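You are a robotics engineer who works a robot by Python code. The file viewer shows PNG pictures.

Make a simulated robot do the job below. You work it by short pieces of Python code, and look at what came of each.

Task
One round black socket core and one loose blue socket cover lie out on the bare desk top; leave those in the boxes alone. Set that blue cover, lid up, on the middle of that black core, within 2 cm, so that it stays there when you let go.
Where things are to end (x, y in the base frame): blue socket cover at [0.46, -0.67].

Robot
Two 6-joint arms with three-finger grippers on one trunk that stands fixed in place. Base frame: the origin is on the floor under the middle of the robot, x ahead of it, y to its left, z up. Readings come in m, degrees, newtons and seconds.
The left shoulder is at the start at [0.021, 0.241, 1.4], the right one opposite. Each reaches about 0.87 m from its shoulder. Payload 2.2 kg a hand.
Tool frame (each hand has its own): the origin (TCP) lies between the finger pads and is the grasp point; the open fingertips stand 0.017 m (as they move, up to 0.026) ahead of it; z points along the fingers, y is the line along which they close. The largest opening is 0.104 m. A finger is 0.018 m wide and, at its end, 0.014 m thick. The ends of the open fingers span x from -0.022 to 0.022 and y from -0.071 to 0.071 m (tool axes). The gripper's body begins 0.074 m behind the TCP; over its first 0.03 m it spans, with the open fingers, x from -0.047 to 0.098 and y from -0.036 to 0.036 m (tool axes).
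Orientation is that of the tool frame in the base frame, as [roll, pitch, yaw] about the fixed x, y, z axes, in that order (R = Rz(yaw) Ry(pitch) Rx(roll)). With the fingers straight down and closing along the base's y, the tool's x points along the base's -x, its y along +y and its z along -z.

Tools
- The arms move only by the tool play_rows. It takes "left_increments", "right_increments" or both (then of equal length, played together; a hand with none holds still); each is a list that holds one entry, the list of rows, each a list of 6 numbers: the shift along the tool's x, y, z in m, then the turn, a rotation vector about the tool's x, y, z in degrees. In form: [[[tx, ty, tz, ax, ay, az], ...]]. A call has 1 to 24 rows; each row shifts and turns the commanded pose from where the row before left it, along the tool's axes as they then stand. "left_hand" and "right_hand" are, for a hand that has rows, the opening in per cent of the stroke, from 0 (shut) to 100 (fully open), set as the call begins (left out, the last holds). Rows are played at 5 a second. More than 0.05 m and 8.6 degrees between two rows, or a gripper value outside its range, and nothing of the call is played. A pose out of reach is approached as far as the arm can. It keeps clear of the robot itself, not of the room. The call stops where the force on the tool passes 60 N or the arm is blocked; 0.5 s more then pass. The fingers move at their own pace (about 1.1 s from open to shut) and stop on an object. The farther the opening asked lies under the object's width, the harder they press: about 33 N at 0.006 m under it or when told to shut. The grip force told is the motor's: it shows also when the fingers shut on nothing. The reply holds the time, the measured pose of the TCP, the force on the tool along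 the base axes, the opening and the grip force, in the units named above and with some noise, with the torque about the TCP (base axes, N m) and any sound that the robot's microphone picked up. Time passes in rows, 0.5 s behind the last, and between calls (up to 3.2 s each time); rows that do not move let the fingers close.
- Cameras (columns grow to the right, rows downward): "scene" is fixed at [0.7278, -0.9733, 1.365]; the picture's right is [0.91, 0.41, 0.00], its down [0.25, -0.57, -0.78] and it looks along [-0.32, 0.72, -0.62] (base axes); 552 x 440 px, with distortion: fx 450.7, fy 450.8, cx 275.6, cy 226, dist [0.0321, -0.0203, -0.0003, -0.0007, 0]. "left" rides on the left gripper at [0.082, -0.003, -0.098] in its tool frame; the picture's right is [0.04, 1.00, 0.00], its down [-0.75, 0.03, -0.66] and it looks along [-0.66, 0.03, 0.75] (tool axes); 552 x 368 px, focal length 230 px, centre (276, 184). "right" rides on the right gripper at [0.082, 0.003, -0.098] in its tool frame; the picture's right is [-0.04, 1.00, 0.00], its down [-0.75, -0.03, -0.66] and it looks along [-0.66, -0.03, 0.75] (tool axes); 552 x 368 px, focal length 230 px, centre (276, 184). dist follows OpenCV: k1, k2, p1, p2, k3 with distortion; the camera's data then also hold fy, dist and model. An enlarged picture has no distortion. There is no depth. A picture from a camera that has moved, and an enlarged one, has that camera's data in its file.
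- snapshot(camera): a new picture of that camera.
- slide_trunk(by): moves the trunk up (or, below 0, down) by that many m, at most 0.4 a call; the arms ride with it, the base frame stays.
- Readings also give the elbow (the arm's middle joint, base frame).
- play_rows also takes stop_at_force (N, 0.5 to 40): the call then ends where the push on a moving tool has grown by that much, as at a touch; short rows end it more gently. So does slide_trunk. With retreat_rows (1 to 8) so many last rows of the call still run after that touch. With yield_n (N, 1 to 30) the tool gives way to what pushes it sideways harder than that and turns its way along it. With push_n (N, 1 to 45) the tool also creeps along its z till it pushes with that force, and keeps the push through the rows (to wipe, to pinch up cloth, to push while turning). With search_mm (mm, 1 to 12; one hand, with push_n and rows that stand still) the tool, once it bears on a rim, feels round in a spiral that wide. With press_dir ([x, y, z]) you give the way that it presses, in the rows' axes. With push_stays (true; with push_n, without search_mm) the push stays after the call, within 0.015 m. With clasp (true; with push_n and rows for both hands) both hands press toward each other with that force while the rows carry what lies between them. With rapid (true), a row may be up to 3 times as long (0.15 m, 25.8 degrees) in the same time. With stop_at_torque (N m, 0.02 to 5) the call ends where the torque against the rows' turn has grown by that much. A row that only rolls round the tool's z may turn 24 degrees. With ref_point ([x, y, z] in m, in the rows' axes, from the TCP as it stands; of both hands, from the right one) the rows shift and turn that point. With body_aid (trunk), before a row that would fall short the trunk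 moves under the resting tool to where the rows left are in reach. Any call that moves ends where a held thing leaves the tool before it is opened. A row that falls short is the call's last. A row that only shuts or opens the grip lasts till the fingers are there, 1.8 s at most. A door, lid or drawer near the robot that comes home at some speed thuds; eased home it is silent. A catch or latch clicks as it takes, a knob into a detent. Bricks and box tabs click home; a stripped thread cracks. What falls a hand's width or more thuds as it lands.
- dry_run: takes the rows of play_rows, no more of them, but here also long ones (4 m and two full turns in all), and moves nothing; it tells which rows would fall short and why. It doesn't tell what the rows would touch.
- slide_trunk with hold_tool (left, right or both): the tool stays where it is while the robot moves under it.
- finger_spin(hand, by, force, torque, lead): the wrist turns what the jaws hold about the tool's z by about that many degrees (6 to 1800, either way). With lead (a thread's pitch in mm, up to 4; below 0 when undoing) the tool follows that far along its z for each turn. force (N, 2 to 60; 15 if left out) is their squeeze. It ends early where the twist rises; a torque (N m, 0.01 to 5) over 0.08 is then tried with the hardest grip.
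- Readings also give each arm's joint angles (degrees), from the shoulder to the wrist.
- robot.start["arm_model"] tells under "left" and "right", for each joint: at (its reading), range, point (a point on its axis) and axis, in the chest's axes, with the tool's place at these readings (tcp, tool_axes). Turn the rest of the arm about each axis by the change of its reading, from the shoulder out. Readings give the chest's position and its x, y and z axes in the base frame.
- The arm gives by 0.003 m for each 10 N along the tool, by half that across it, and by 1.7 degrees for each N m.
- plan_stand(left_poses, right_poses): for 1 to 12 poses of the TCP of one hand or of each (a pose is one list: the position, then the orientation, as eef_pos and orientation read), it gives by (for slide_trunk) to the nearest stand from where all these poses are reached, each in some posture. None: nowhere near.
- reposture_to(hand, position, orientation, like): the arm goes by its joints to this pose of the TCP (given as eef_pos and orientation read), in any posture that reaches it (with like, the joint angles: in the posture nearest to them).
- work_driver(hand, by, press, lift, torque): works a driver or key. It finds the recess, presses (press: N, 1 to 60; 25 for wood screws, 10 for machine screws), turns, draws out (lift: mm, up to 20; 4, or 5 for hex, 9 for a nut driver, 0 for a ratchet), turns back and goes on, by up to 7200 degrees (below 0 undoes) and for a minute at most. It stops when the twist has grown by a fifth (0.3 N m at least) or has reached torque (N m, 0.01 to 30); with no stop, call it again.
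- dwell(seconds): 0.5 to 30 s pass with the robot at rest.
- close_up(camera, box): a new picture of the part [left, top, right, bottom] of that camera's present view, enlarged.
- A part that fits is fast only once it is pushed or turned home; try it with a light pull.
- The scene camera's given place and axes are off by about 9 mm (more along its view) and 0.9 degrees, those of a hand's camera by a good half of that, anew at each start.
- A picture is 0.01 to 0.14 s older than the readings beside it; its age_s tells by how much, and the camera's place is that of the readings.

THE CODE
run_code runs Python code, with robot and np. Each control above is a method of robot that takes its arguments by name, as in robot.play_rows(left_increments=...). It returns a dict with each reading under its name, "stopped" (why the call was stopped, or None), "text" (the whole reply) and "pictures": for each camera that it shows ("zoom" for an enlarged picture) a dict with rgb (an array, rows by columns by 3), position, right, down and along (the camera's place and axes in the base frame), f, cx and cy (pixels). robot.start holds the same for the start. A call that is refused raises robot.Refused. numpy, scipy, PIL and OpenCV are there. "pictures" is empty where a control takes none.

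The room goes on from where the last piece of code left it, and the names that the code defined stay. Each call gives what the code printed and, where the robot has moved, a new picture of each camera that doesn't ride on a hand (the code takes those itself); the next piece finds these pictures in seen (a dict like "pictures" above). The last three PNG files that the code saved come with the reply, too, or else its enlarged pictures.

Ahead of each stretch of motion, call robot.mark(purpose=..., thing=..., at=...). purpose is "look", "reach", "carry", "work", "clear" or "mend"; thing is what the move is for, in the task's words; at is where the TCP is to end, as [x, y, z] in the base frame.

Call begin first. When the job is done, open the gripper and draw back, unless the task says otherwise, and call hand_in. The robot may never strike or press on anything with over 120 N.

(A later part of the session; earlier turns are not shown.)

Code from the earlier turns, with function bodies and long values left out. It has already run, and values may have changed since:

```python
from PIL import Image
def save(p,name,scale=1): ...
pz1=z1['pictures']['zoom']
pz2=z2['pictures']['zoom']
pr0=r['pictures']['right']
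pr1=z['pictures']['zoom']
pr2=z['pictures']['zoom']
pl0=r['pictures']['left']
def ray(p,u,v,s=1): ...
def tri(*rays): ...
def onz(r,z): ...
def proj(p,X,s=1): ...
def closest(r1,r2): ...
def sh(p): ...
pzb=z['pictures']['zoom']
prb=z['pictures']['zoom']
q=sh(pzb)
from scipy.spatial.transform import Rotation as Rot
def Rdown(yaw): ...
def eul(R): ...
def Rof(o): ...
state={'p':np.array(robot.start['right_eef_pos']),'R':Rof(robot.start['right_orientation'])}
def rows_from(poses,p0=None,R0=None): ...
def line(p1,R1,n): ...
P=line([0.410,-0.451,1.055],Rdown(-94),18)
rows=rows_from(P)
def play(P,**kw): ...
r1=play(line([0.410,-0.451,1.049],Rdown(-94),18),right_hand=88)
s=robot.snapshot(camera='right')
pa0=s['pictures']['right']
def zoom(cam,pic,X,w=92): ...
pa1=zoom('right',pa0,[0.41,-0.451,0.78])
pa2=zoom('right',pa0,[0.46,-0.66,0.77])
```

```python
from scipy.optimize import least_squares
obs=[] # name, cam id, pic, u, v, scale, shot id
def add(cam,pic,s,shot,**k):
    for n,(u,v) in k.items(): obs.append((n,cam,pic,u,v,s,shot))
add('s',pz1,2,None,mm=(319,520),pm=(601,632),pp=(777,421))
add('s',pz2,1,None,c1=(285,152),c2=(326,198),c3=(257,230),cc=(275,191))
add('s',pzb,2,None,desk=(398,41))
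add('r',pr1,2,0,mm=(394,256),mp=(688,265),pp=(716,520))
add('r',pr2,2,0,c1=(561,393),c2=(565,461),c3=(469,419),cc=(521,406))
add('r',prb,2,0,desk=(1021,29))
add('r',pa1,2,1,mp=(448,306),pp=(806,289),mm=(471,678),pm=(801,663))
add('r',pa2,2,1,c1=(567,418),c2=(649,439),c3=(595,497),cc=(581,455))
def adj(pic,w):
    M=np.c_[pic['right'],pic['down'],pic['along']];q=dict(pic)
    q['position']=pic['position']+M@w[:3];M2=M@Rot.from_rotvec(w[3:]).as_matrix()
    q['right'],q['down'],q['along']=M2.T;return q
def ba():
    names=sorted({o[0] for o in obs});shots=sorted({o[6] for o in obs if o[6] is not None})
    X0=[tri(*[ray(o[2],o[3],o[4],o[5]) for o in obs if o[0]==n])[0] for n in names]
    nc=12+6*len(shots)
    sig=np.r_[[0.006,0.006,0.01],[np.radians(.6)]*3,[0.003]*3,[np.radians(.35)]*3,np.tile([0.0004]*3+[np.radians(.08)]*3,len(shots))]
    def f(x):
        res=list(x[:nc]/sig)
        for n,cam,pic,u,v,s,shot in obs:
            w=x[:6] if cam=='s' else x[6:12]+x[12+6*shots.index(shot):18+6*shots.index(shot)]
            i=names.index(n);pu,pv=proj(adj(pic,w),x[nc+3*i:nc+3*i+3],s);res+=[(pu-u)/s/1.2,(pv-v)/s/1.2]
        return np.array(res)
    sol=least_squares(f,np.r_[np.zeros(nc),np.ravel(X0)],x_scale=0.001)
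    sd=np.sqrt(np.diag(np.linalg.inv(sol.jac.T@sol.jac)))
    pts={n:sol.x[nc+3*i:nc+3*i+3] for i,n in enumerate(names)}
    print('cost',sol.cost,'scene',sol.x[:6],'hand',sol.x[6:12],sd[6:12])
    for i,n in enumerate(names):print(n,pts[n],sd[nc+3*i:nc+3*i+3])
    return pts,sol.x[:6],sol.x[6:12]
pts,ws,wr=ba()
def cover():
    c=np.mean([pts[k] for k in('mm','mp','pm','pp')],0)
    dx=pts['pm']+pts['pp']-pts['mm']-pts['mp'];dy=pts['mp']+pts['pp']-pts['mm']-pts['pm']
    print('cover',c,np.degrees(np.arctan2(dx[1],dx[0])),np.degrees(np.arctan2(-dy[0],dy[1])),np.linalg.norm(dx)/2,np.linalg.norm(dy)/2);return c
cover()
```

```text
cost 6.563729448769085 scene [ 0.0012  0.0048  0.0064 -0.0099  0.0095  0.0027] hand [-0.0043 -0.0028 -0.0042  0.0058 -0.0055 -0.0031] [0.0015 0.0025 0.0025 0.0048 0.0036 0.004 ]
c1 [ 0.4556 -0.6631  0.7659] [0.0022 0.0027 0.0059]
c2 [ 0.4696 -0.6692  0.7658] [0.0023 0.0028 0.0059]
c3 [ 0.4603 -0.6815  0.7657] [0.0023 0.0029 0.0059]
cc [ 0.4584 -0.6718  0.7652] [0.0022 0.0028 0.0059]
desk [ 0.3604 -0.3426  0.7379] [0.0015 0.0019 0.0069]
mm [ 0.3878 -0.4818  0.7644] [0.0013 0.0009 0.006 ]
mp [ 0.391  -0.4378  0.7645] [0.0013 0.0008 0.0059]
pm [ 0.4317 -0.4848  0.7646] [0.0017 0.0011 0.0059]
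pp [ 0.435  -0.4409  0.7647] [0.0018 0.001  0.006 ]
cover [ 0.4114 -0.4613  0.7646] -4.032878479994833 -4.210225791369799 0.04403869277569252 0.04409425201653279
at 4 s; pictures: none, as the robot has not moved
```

```python
robot.mark(purpose='reach',thing='blue socket cover',at=[0.411,-0.461,0.777])
r2=robot.slide_trunk(by=-0.22)
print(r2['text'])
s=robot.snapshot(camera='right');pb0=s['pictures']['right'];save(pb0,'a0.png',2)
pb1=zoom('right',pb0,[0.411,-0.461,0.768],170);save(pb1,'a1.png',2)
pb2=zoom('right',pb0,[0.458,-0.67,0.765]);save(pb2,'a2.png',2)
```

```text
clock: 7.3
left_eef_pos: [0.4996, 0.2421, 0.7661]
left_orientation: [-179.9, -0.5, 179.9]
left_force: [0.0, 0.6, -0.4]
left_moment: [0.02, -0.03, -0.02]
left_width: 0.1041
left_finger_force: 0.2
left_joint angles: [26.9, 0.1, 0.0, 91.6, 0.3, -115.0, 0.1]
left_elbow: [0.1974, 0.2422, 0.8738]
right_eef_pos: [0.4103, -0.4517, 0.8303]
right_orientation: [-179.9, 0.0, 85.6]
right_force: [-0.4, 0.1, -0.7]
right_moment: [0.03, 0.01, 0.02]
right_width: 0.0922
right_finger_force: 0.0
right_joint angles: [13.7, 47.0, 0.0, 105.5, 50.1, -110.1, 106.3]
right_elbow: [0.1085, -0.4918, 0.951]
trunk travel left (down, up): [-0.372, 0.37]
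chest position: [0.0191, 0.0002, 1.1795]
chest axes: [[0.9975, 0.0, -0.0704], [0.0, 1.0, 0.0001], [0.0704, -0.0001, 0.9975]]
at 7 s; pictures: scene, a0.png, a1.png, a2.png
```

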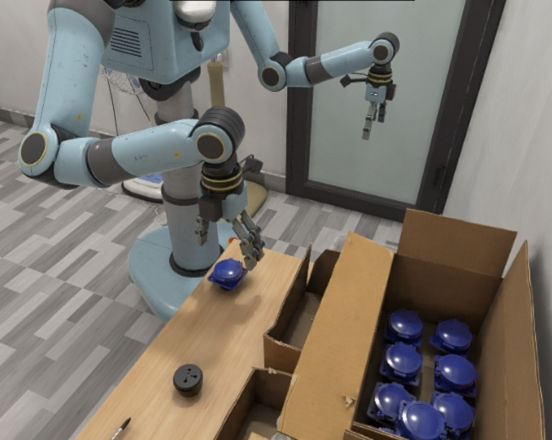

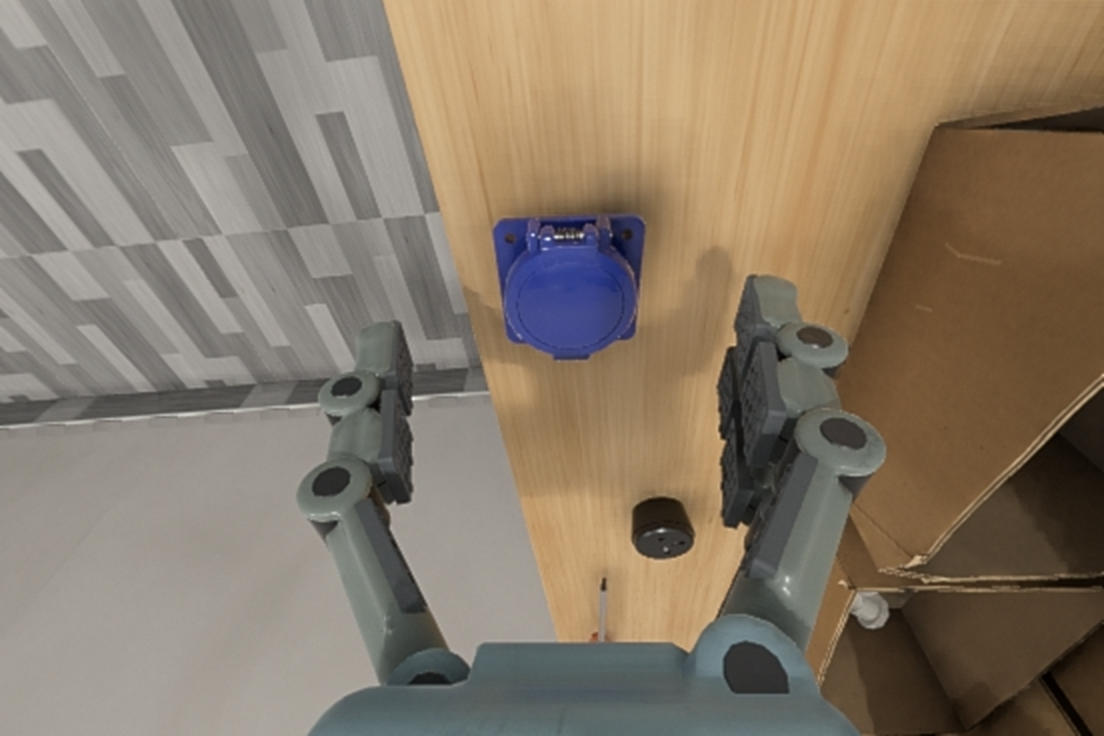

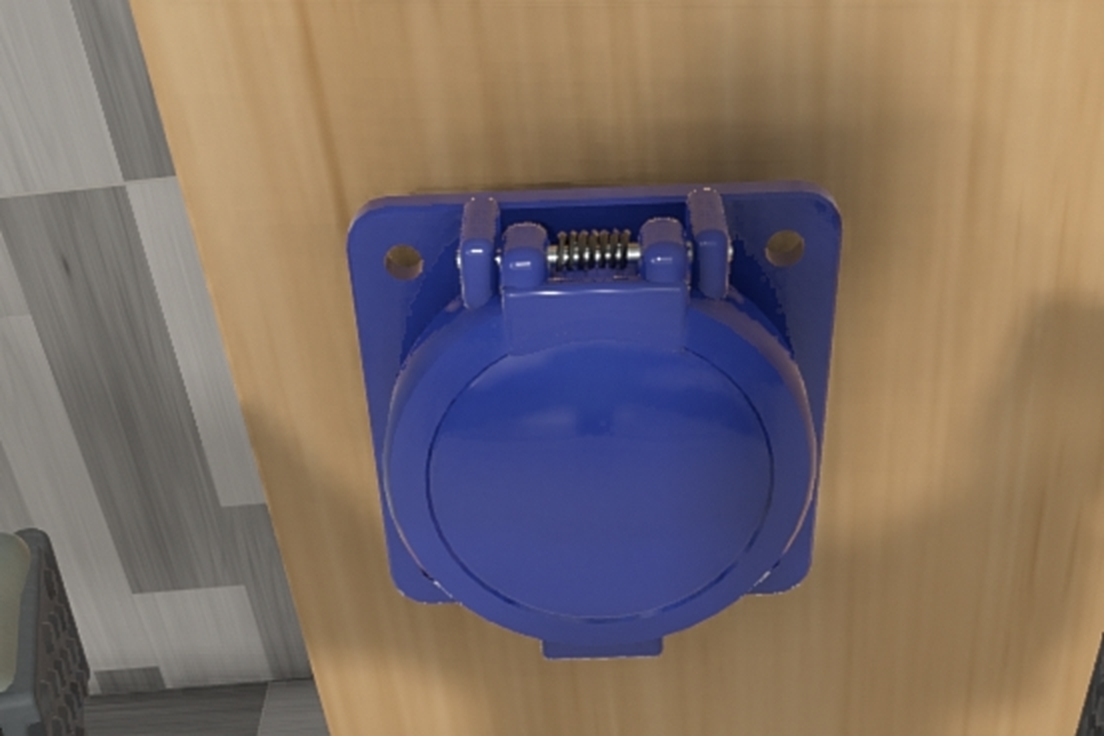

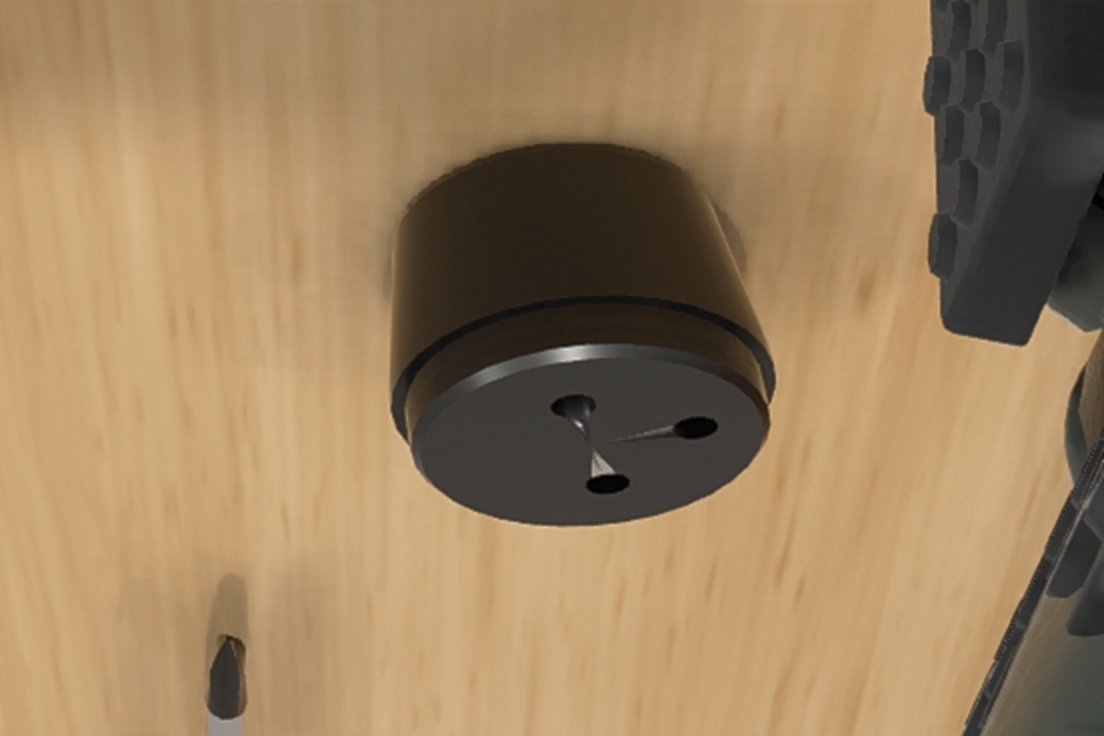

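```python
add('r',pb1,2,2,mp=(403,263),pp=(785,249))
add('r',pb2,2,2,c1=(573,406),c2=(695,427),c3=(607,483),cc=(591,443))
pts,ws,wr=ba();cv=cover()
from PIL import ImageDraw
def overlay(pic,w,circs,name,s=2):
    im=Image.fromarray(pic['rgb'].astype(np.uint8));im=im.resize((im.width*s,im.height*s),Image.LANCZOS);d=ImageDraw.Draw(im);q=adj(pic,w)
    for c,r,col in circs:
        for t in np.linspace(0,2*np.pi,60):
            u,v=proj(q,np.array(c)+r*np.array([np.cos(t),np.sin(t),0]),s);d.ellipse([u-1.5,v-1.5,u+1.5,v+1.5],fill=col)
    im.save(name)
cc=pts['cc'];zd=pts['desk'][2]
overlay(pb2,wr,[(cc,0.0195,'red'),([cc[0],cc[1],zd],0.022,'lime')],'a0.png')
overlay(pz1,ws,[([cv[0],cv[1],zd],0.02,'lime'),(cv+[0,0,0.011],0.025,'red')],'a1.png')
z=robot.close_up(camera='scene',box=[180,205,280,295]); pzc=z['pictures']['zoom']
T=np.array(r2['right_eef_pos']);R=Rof(r2['right_orientation'])
overlay(pzc,ws,[(T+R@np.array([x,y,zz]),0,col) for x,y in[(-.022,.046),(.022,.046),(-.009,-.046),(.009,-.046)] for zz,col in[(0,'red'),(.02,'lime')]],'a2.png')
```

```text
cost 9.525850498433005 scene [ 0.0003  0.0035  0.0079 -0.0094  0.0097  0.0047] hand [-0.0042 -0.0047 -0.0056 -0.0007 -0.0067 -0.0038] [0.001  0.0021 0.0023 0.0027 0.0035 0.0039]
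c1 [ 0.4548 -0.6628  0.7688] [0.0014 0.0014 0.0033]
c2 [ 0.4688 -0.6689  0.7688] [0.0014 0.0015 0.0033]
c3 [ 0.4595 -0.6811  0.7687] [0.0014 0.0015 0.0033]
cc [ 0.4575 -0.6715  0.7684] [0.0014 0.0015 0.0033]
desk [ 0.36   -0.3431  0.7406] [0.0012 0.0013 0.0041]
mm [ 0.3873 -0.4818  0.767 ] [0.0008 0.0008 0.0034]
mp [ 0.3906 -0.4381  0.7668] [0.0007 0.0008 0.0034]
pm [ 0.431  -0.4849  0.7671] [0.0009 0.001  0.0034]
pp [ 0.4343 -0.4411  0.7672] [0.0009 0.0009 0.0034]
cover [ 0.4108 -0.4615  0.767 ] -3.9950284442881823 -4.338953012628739 0.04382138316559692 0.04387110375178771
at 7 s; pictures: a0.png, a1.png, a2.png
```

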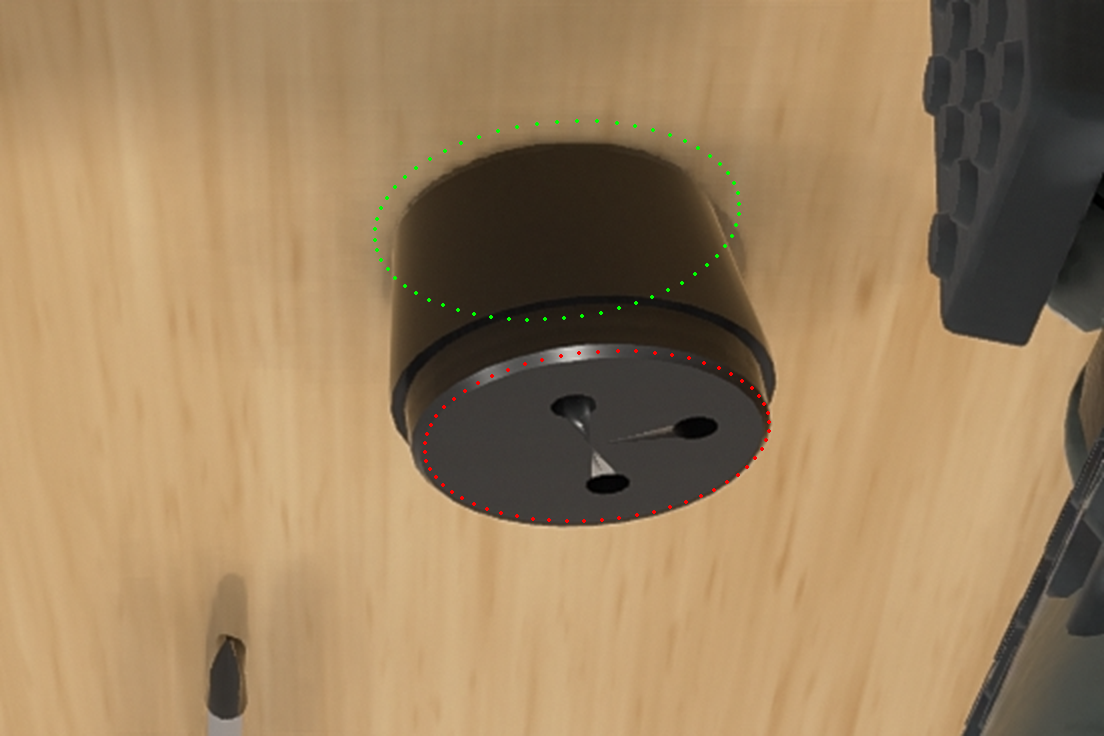

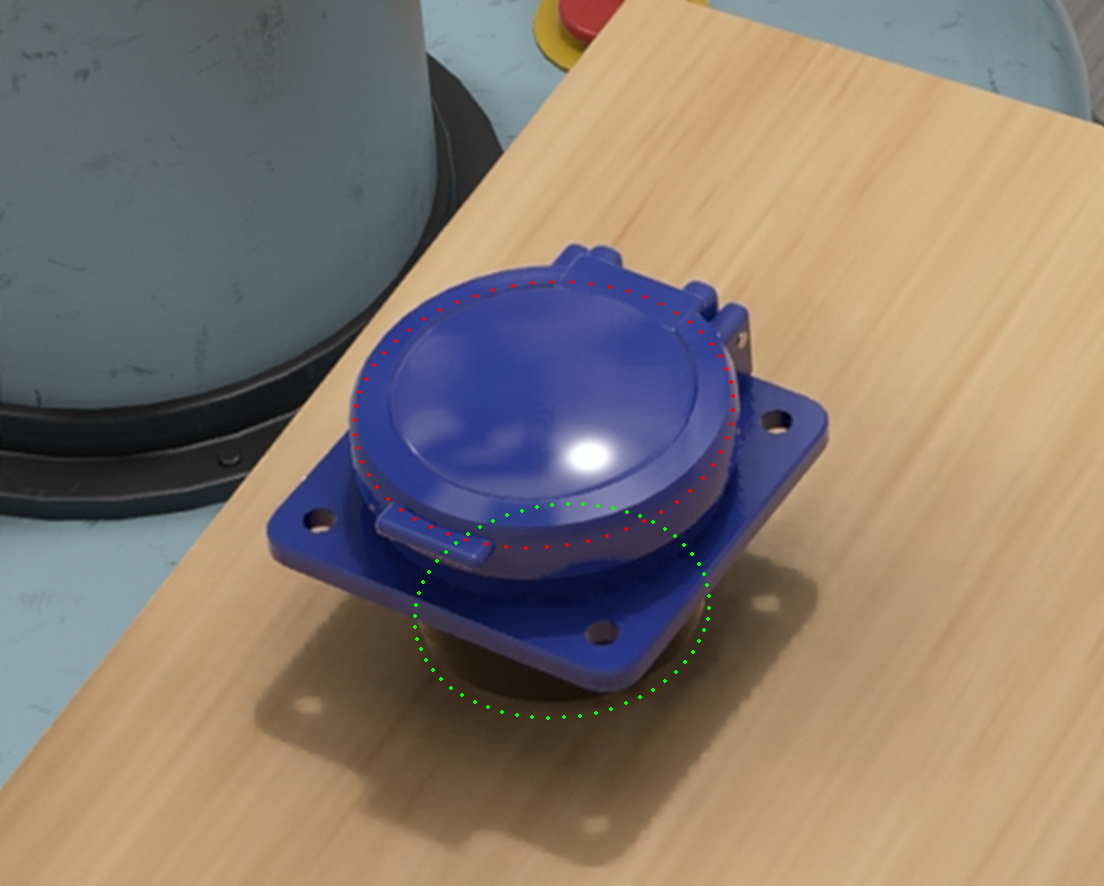

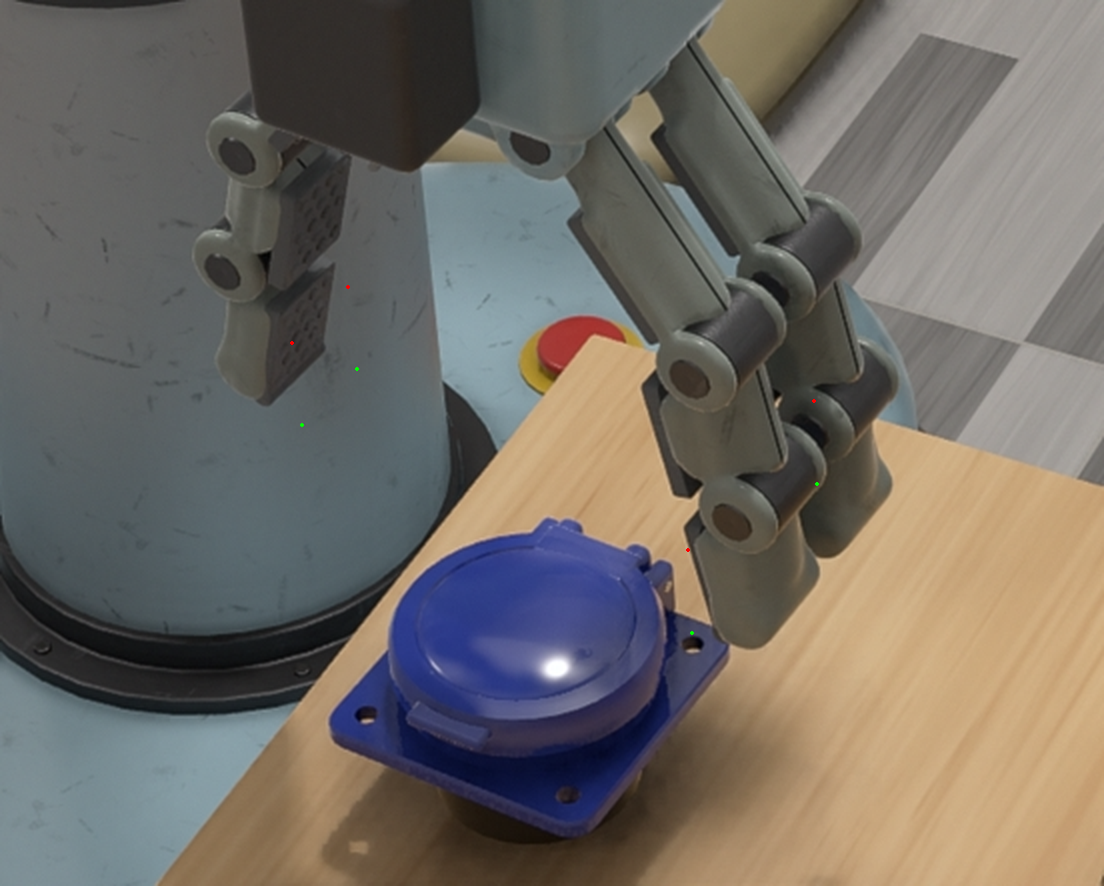

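```python
state['p']=np.array([0.4102,-0.4515,0.8300]);state['R']=Rdown(-94.3)
r3=play(line([0.4108,-0.4615,0.7765],Rdown(-94.2),6))
s=robot.snapshot(camera='right');pc0=s['pictures']['right'];save(pc0,'a0.png',2)
z=robot.close_up(camera='scene',box=[180,220,280,310]); pzd=z['pictures']['zoom'];save(pzd,'a1.png',2)
```

```text
{'stopped': None, 'clock': 9.0, 'right_eef_pos': [0.4112, -0.4601, 0.7772], 'right_orientation': [-179.8, 0.0, 85.6], 'right_force': [-0.8, 0.3, -0.4], 'right_moment': [-0.05, -0.01, 0.0], 'right_width': 0.0922, 'right_finger_force': 0.1, 'right_joint angles': [10.7, 43.4, 0.0, 99.9, 44.7, -104.0, 101.3], 'right_elbow': [0.0957, -0.4747, 0.9341], "right joints allow a turn about the tool's z of": [70.0, -270.0], 'chest position': [0.0192, 0.0003, 1.1794]}
at 9 s; pictures: scene, a0.png, a1.png
```

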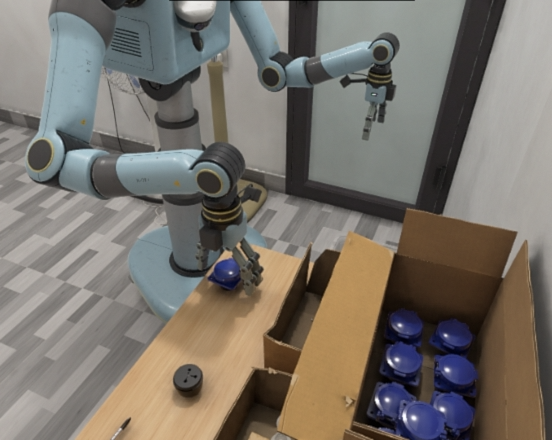

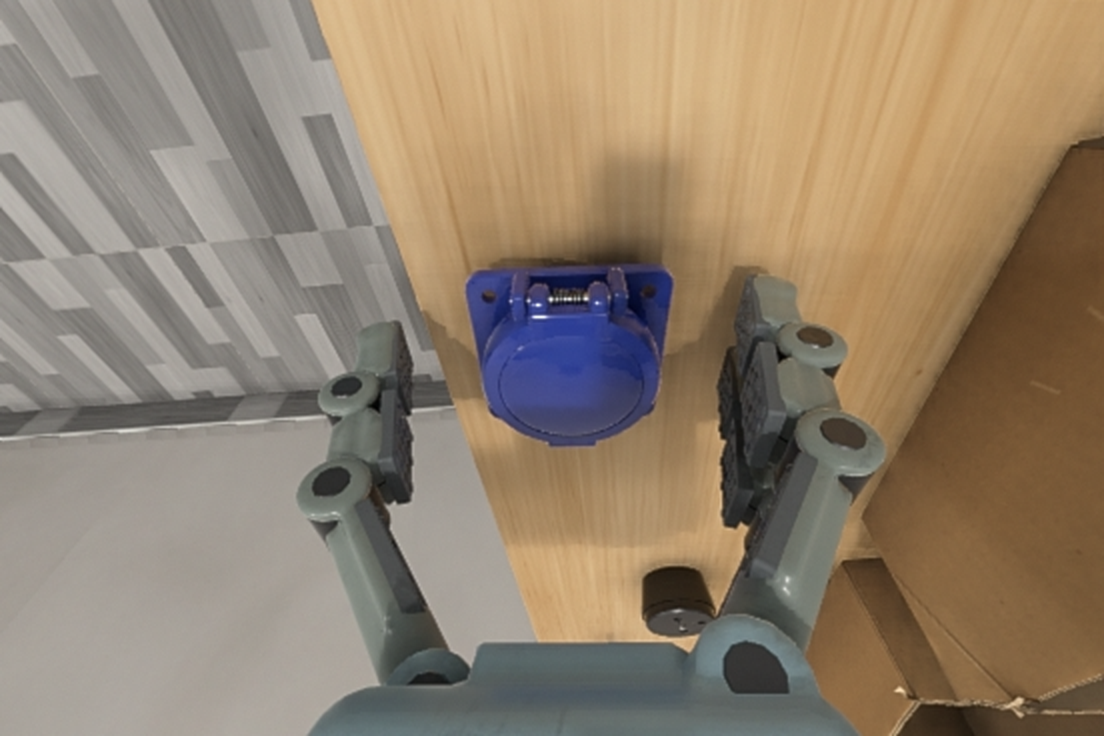

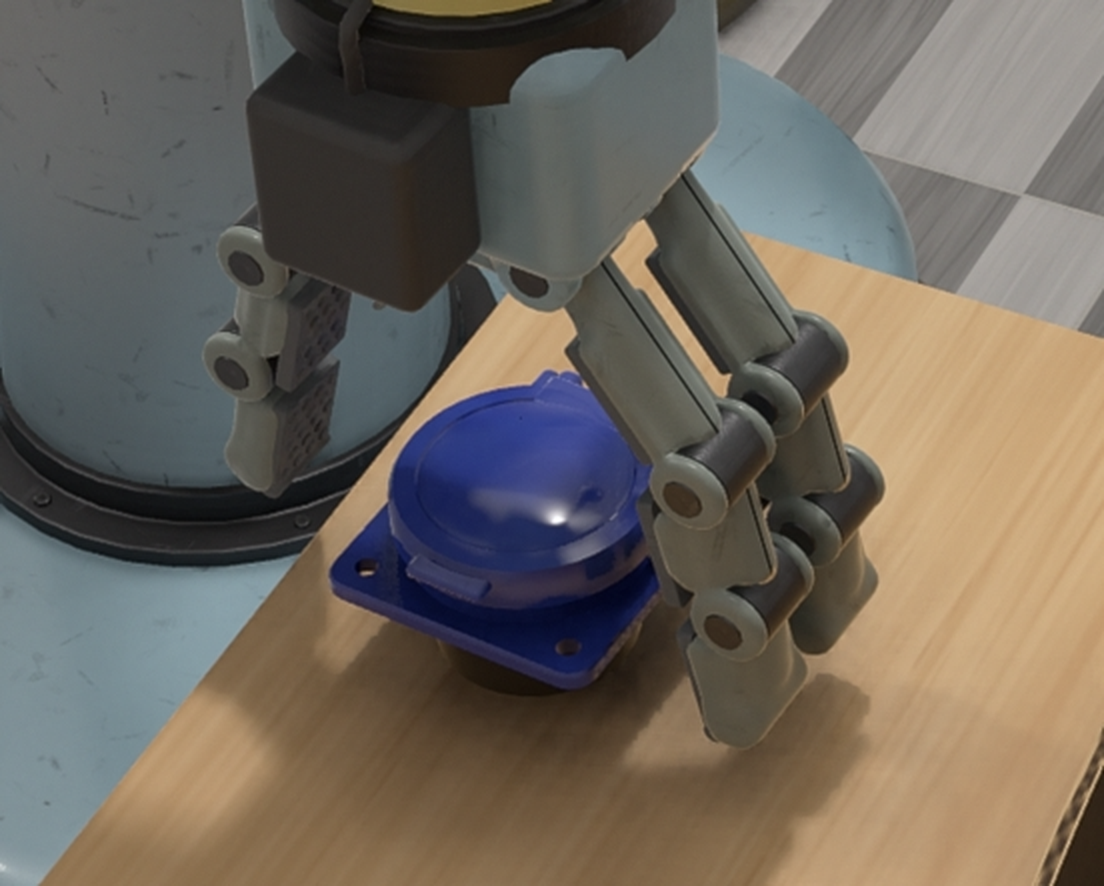

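```python
pc1=robot.close_up(camera='right',box=[180,105,390,245])['pictures']['zoom'];save(pc1,'a2.png',2)
r4=play([(state['p'],state['R'])]*2,right_hand=45)
pd1=robot.close_up(camera='right',box=[180,105,390,245])['pictures']['zoom'];save(pd1,'a0.png',2)
z=robot.close_up(camera='scene',box=[180,220,280,310]); pze=z['pictures']['zoom'];save(pze,'a1.png',2)
```

```text
{'stopped': None, 'clock': 10.1, 'right_eef_pos': [0.4113, -0.4605, 0.7772], 'right_orientation': [180.0, 0.4, 85.7], 'right_force': [-0.9, -0.3, 0.6], 'right_mean force': [0.17, -0.16, 0.51], 'right_moment': [0.0, 0.03, -0.01], 'right_width': 0.0557, 'right_finger_force': 26.9, 'right_joint angles': [10.6, 43.4, 0.0, 100.1, 44.2, -104.0, 101.3], 'right_elbow': [0.0989, -0.4765, 0.9339], "right joints allow a turn about the tool's z of": [70.0, -270.0], 'chest position': [0.0191, 0.0003, 1.1794]}
at 10 s; pictures: scene, a2.png, a0.png, a1.png
```

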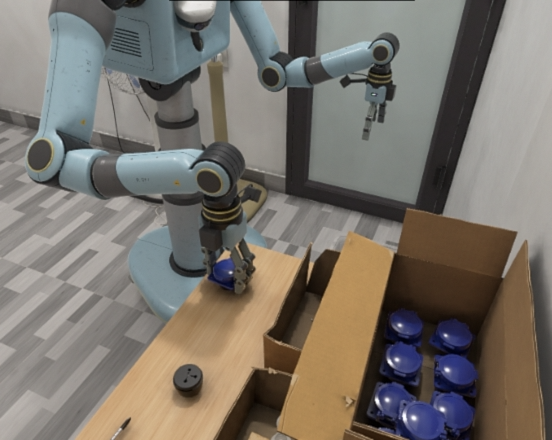

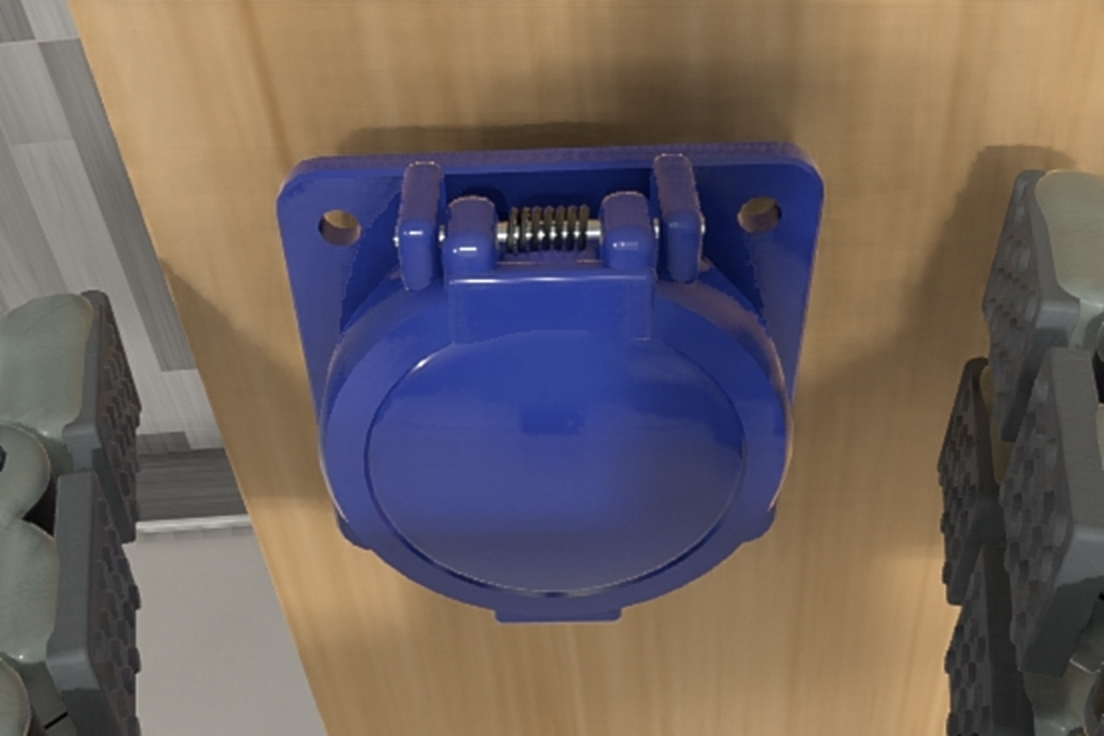

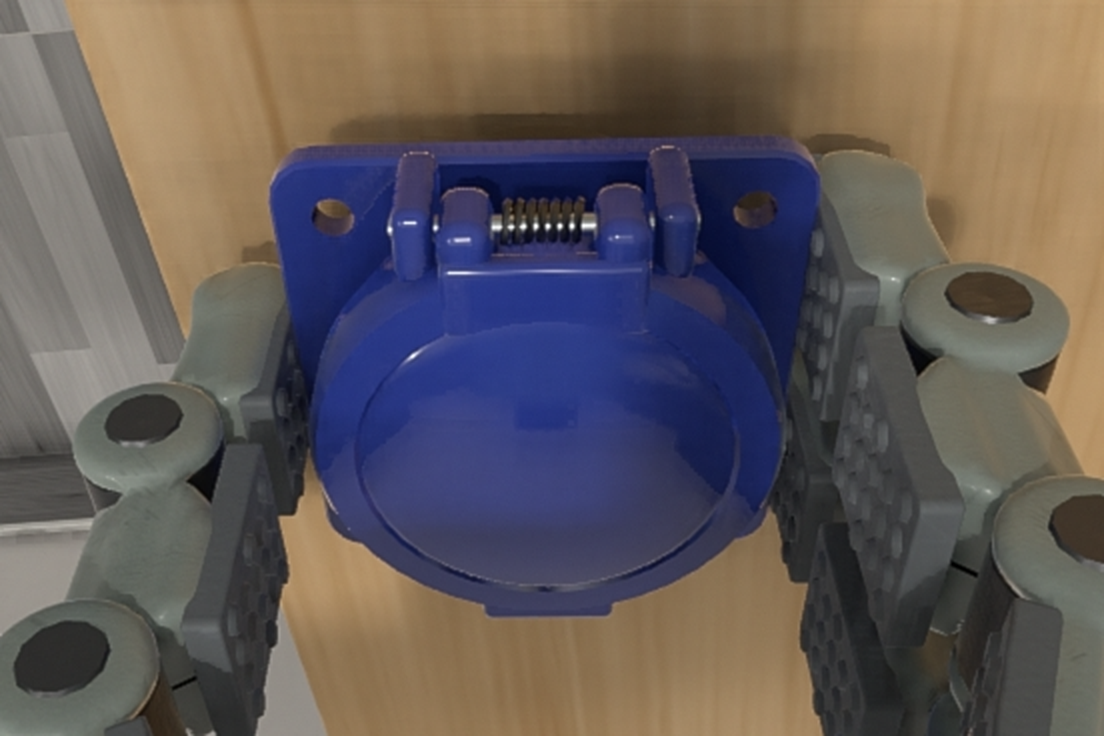

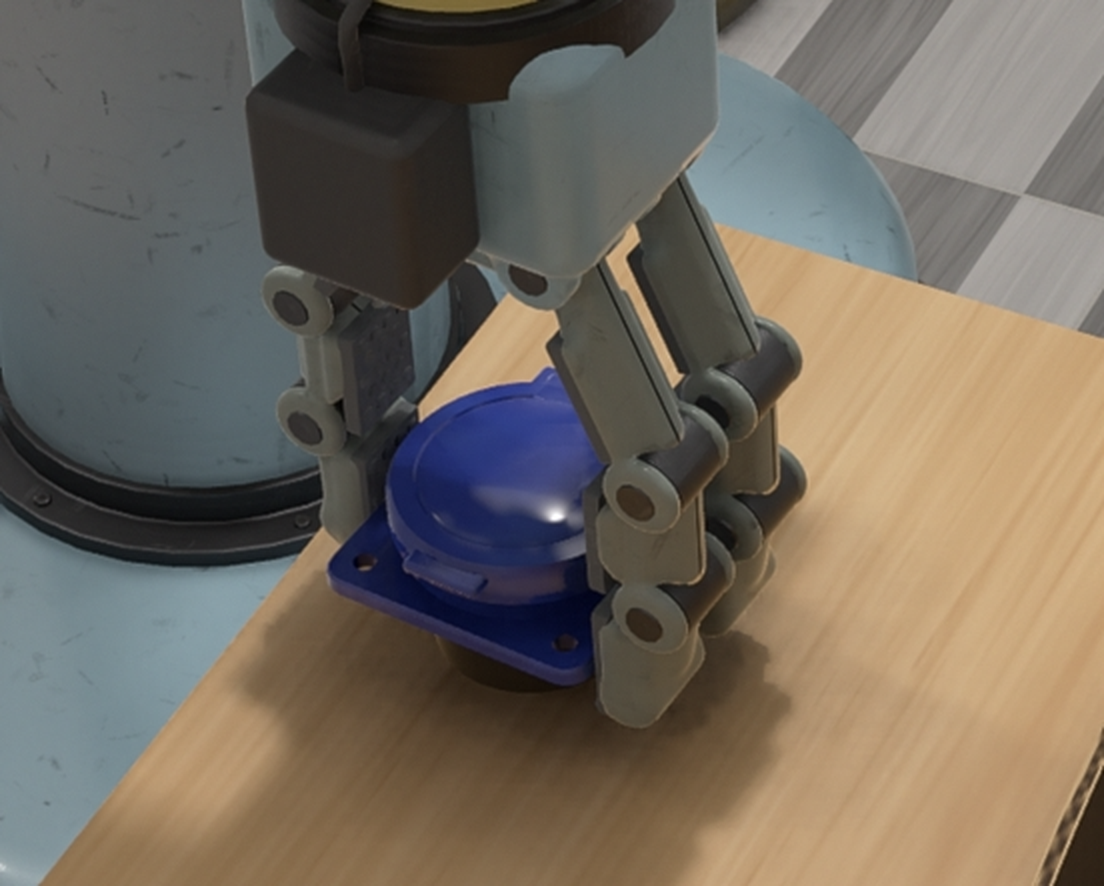

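```python
def bez(C,R1,n):
    R0=state['R'];rv=Rot.from_matrix(R0.T@R1).as_rotvec();out=[]
    for i in range(1,n+1):
        t=i/n;s=0.35*t+0.65*(3*t*t-2*t**3)
        out.append(((1-s)**3*C[0]+3*s*(1-s)**2*C[1]+3*s*s*(1-s)*C[2]+s**3*C[3],R0@Rot.from_rotvec(rv*s).as_matrix()))
    return out
p3=np.array([0.4577,-0.672,0.817])
P=bez([state['p'],state['p']+[0,0,0.10],p3+[0,0,0.06],p3],state['R'],15)
d=robot.dry_run(right_increments=[rows_from(P+[(p3-[0,0,0.025],state['R'])])])['text'];print(d)
if 'every row' in d:
    robot.mark(purpose='carry',thing='blue socket cover',at=[0.4577,-0.672,0.803])
    r5=play(P)
    s=robot.snapshot(camera='right');pe0=s['pictures']['right'];save(pe0,'a0.png',2)
    pe1=robot.close_up(camera='right',box=[180,85,390,225])['pictures']['zoom'];save(pe1,'a1.png',2)
    z=robot.close_up(camera='scene',box=[135,315,235,405]); pzf=z['pictures']['zoom'];save(pzf,'a2.png',2)
```

```text
every row is in reach
{'stopped': None, 'clock': 13.7, 'right_eef_pos': [0.4584, -0.6709, 0.8176], 'right_orientation': [180.0, 0.4, 85.7], 'right_force': [-0.1, 0.0, -0.8], 'right_moment': [0.01, -0.01, -0.06], 'right_width': 0.0557, 'right_finger_force': 27.2, 'right_joint angles': [37.7, 50.2, 0.0, 53.2, 39.7, -97.0, 66.6], 'right_elbow': [0.1835, -0.504, 1.0142], "right joints allow a turn about the tool's z of": [100.0, -230.0], 'chest position': [0.0192, 0.0001, 1.1794]}
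at 14 s; pictures: scene, a0.png, a1.png, a2.png
```

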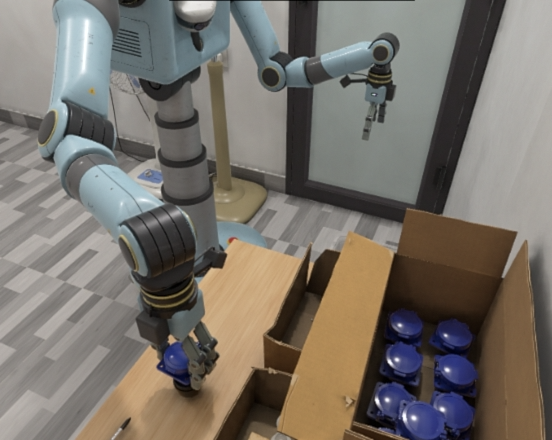

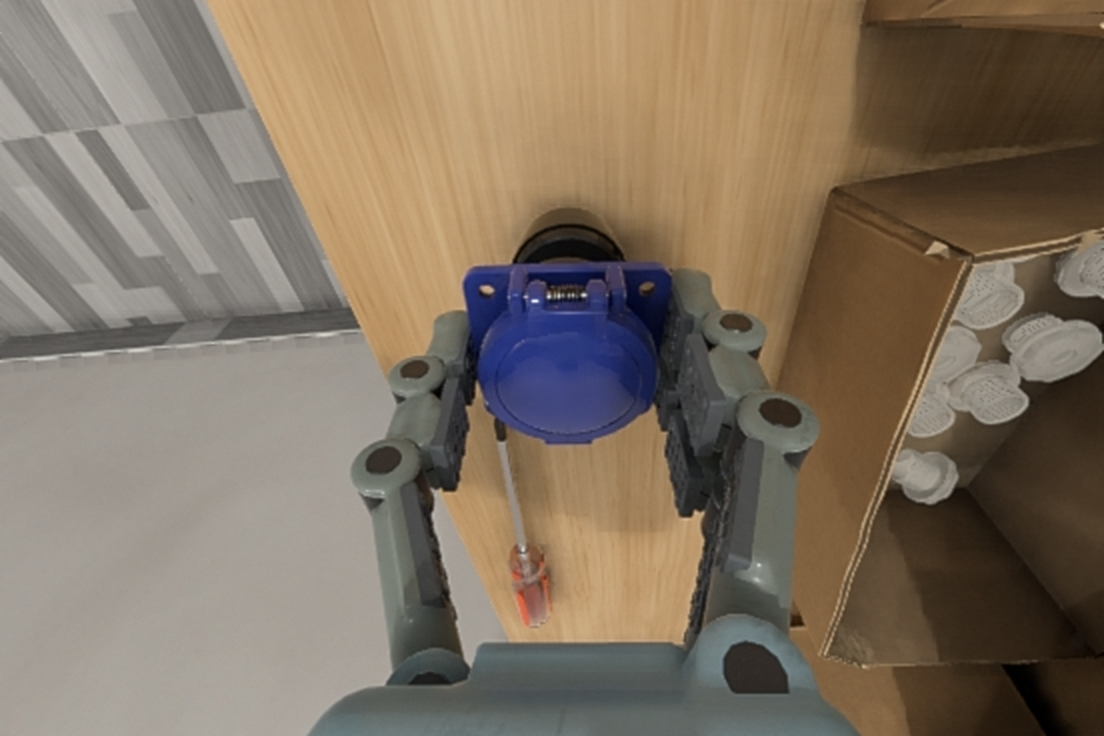

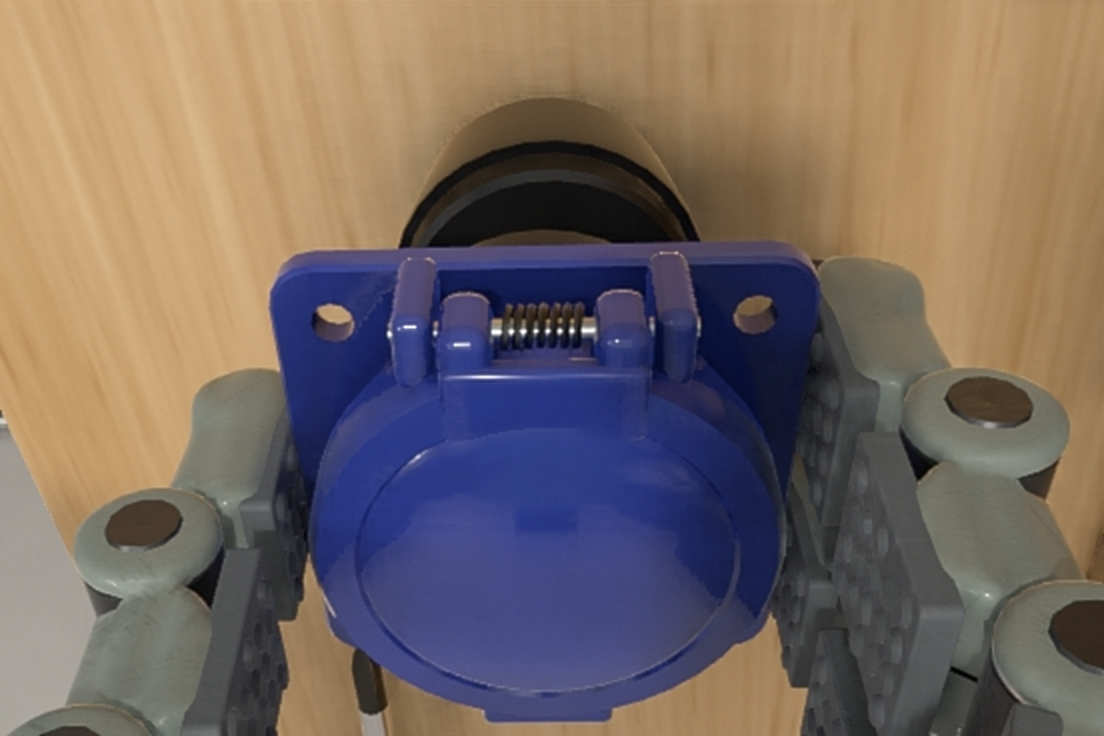

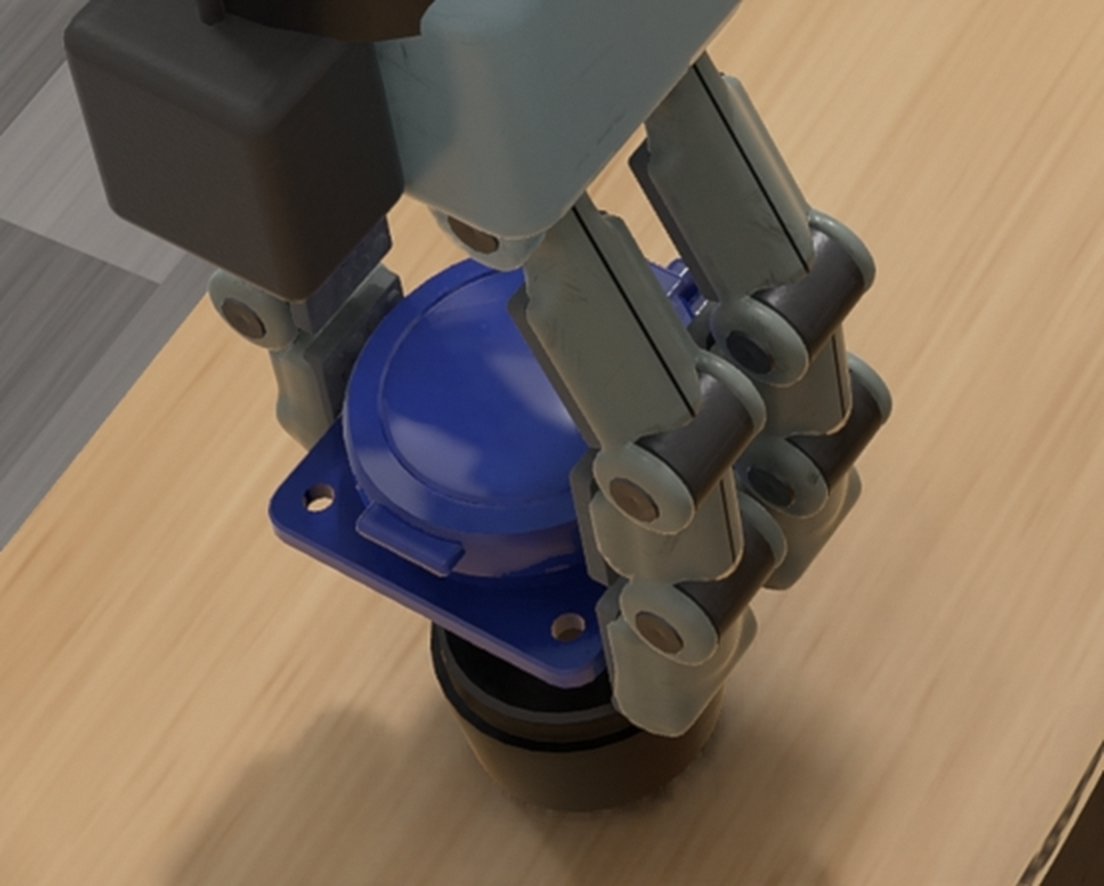

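```python
a=np.radians(-4.3);ex=np.array([np.cos(a),np.sin(a),0]);ey=np.array([-np.sin(a),np.cos(a),0]);h=0.0219
def off(r,o): return (r[0]-o,r[1])
qs=adj(pzf,ws);qh=adj(pe1,wr)
c,e=tri(off(ray(qs,319,498,2),-h*ex-h*ey),off(ray(qs,568,627,2),h*ex-h*ey),off(ray(qh,333,323,2),-h*ex+h*ey),off(ray(qh,755,315,2),h*ex+h*ey))
print('cover',c,e,'core',cc)
overlay(pe1,wr,[(cc,0.0195,'red'),(c-[0,0,0.025],0.019,'lime')],'a0.png')
overlay(pzf,ws,[(cc,0.0195,'red'),(c-[0,0,0.025],0.019,'lime')],'a1.png')
```

```text
cover [ 0.4572 -0.671   0.8052] [0.0019, 0.002, 0.002, 0.0019] core [ 0.4575 -0.6715  0.7684]
at 14 s; pictures: a0.png, a1.png
```

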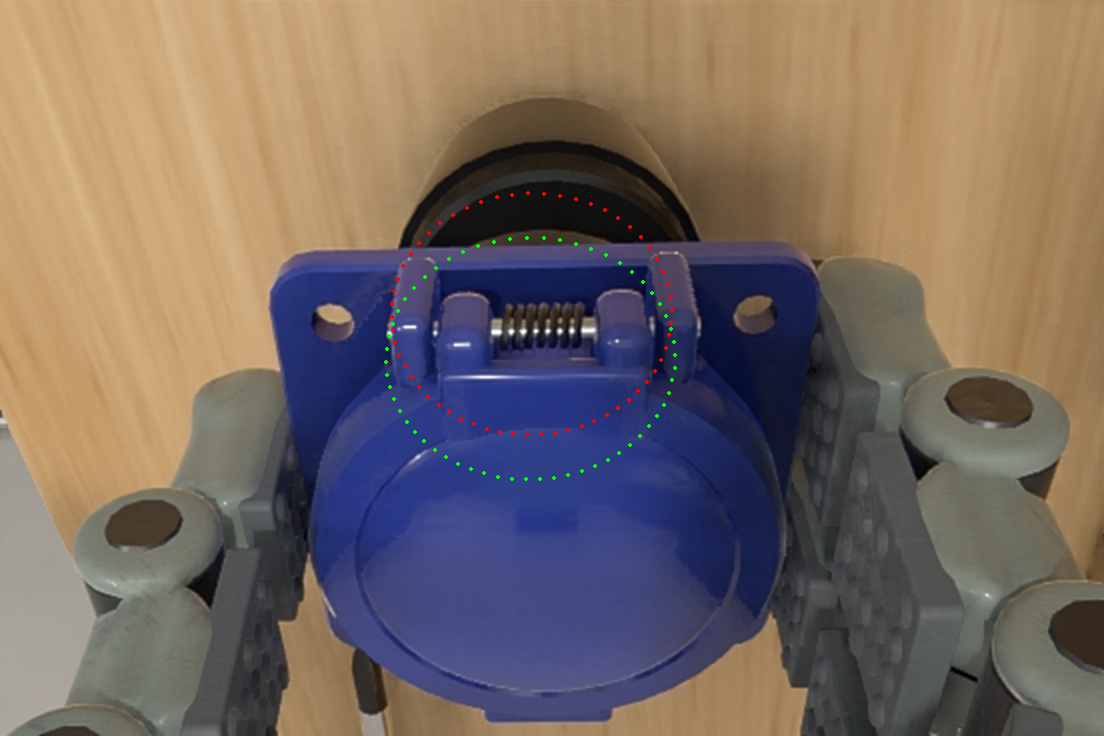

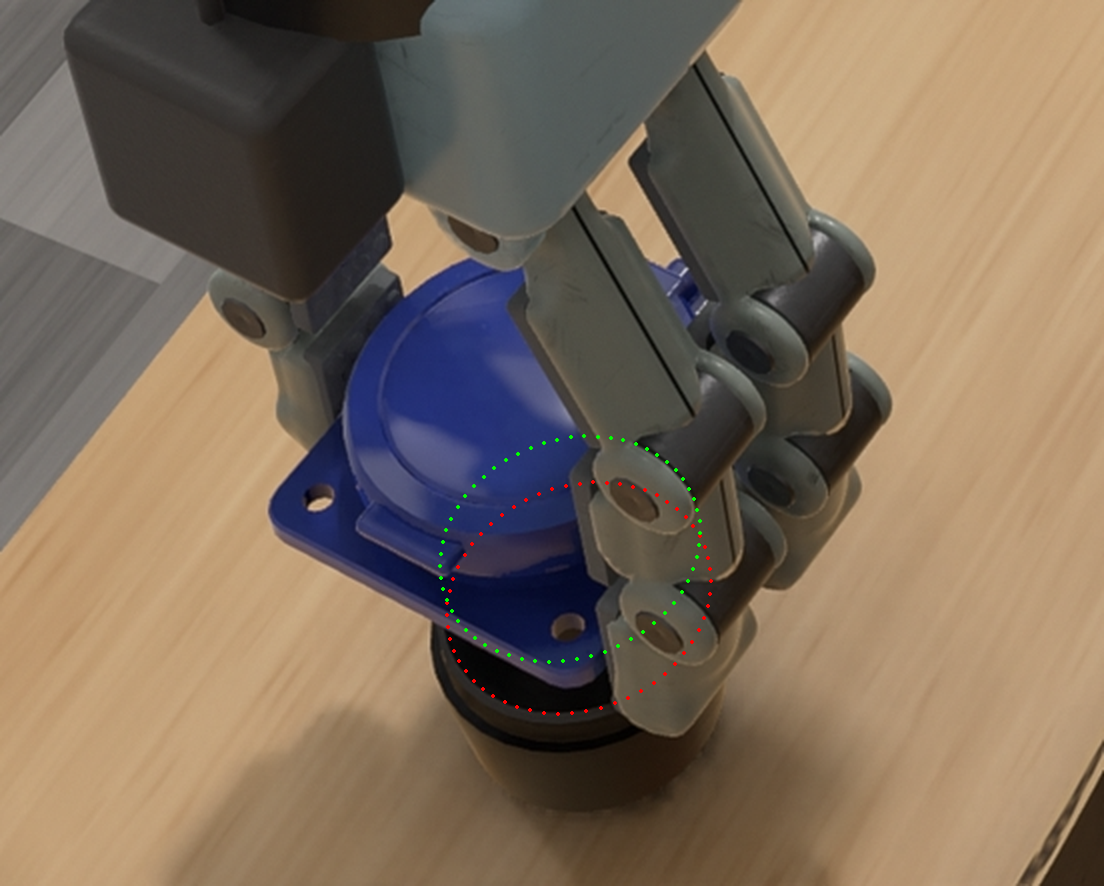

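```python
p0=state['p'].copy()
dz=np.cumsum([0.003,0.003,0.003,0.002]+[0.001]*9)
P=[(p0+np.array([0.0005,0.0005,0])*min(1,(i+1)/3)-[0,0,d],state['R']) for i,d in enumerate(dz)]
r6=play(P,stop_at_force=3)
print(r6['text'][-400:])
pf1=robot.close_up(camera='right',box=[180,85,390,225])['pictures']['zoom'];save(pf1,'a1.png',2)
z=robot.close_up(camera='scene',box=[135,315,235,405]); pzg=z['pictures']['zoom'];save(pzg,'a2.png',2)
```

```text
{'stopped': "stopped in row 7 (right hand): the force on the tool changed by as much as was asked; the commanded pose now lies on the row's line, as far along as the tool got", 'clock': 15.6, 'right_eef_pos': [0.4595, -0.6718, 0.8052], 'right_orientation': [180.0, 0.4, 85.7], 'right_force': [-0.2, 0.6, -0.5], 'right_moment': [0.01, 0.01, 0.0], 'right_width': 0.0557, 'right_finger_force': 27.7, 'right_joint angles': [38.2, 49.3, 0.0, 51.0, 38.7, -95.4, 65.6], 'right_elbow': [0.1903, -0.5, 1.0104], "right joints allow a turn about the tool's z of": [100.0, -230.0], 'chest position': [0.0192, 0.0001, 1.1794]}
04]
right joints allow a turn about the tool's z of: [100.0, -230.0]
trunk travel left (down, up): [-0.372, 0.37]
chest position: [0.0192, 0.0001, 1.1794]
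chest axes: [[0.9975, 0.0, -0.0705], [0.0, 1.0, 0.0002], [0.0705, -0.0002, 0.9975]]
stopped in row 7 (right hand): the force on the tool changed by as much as was asked; the commanded pose now lies on the row's line, as far along as the tool got
at 16 s; pictures: scene, a1.png, a2.png
```

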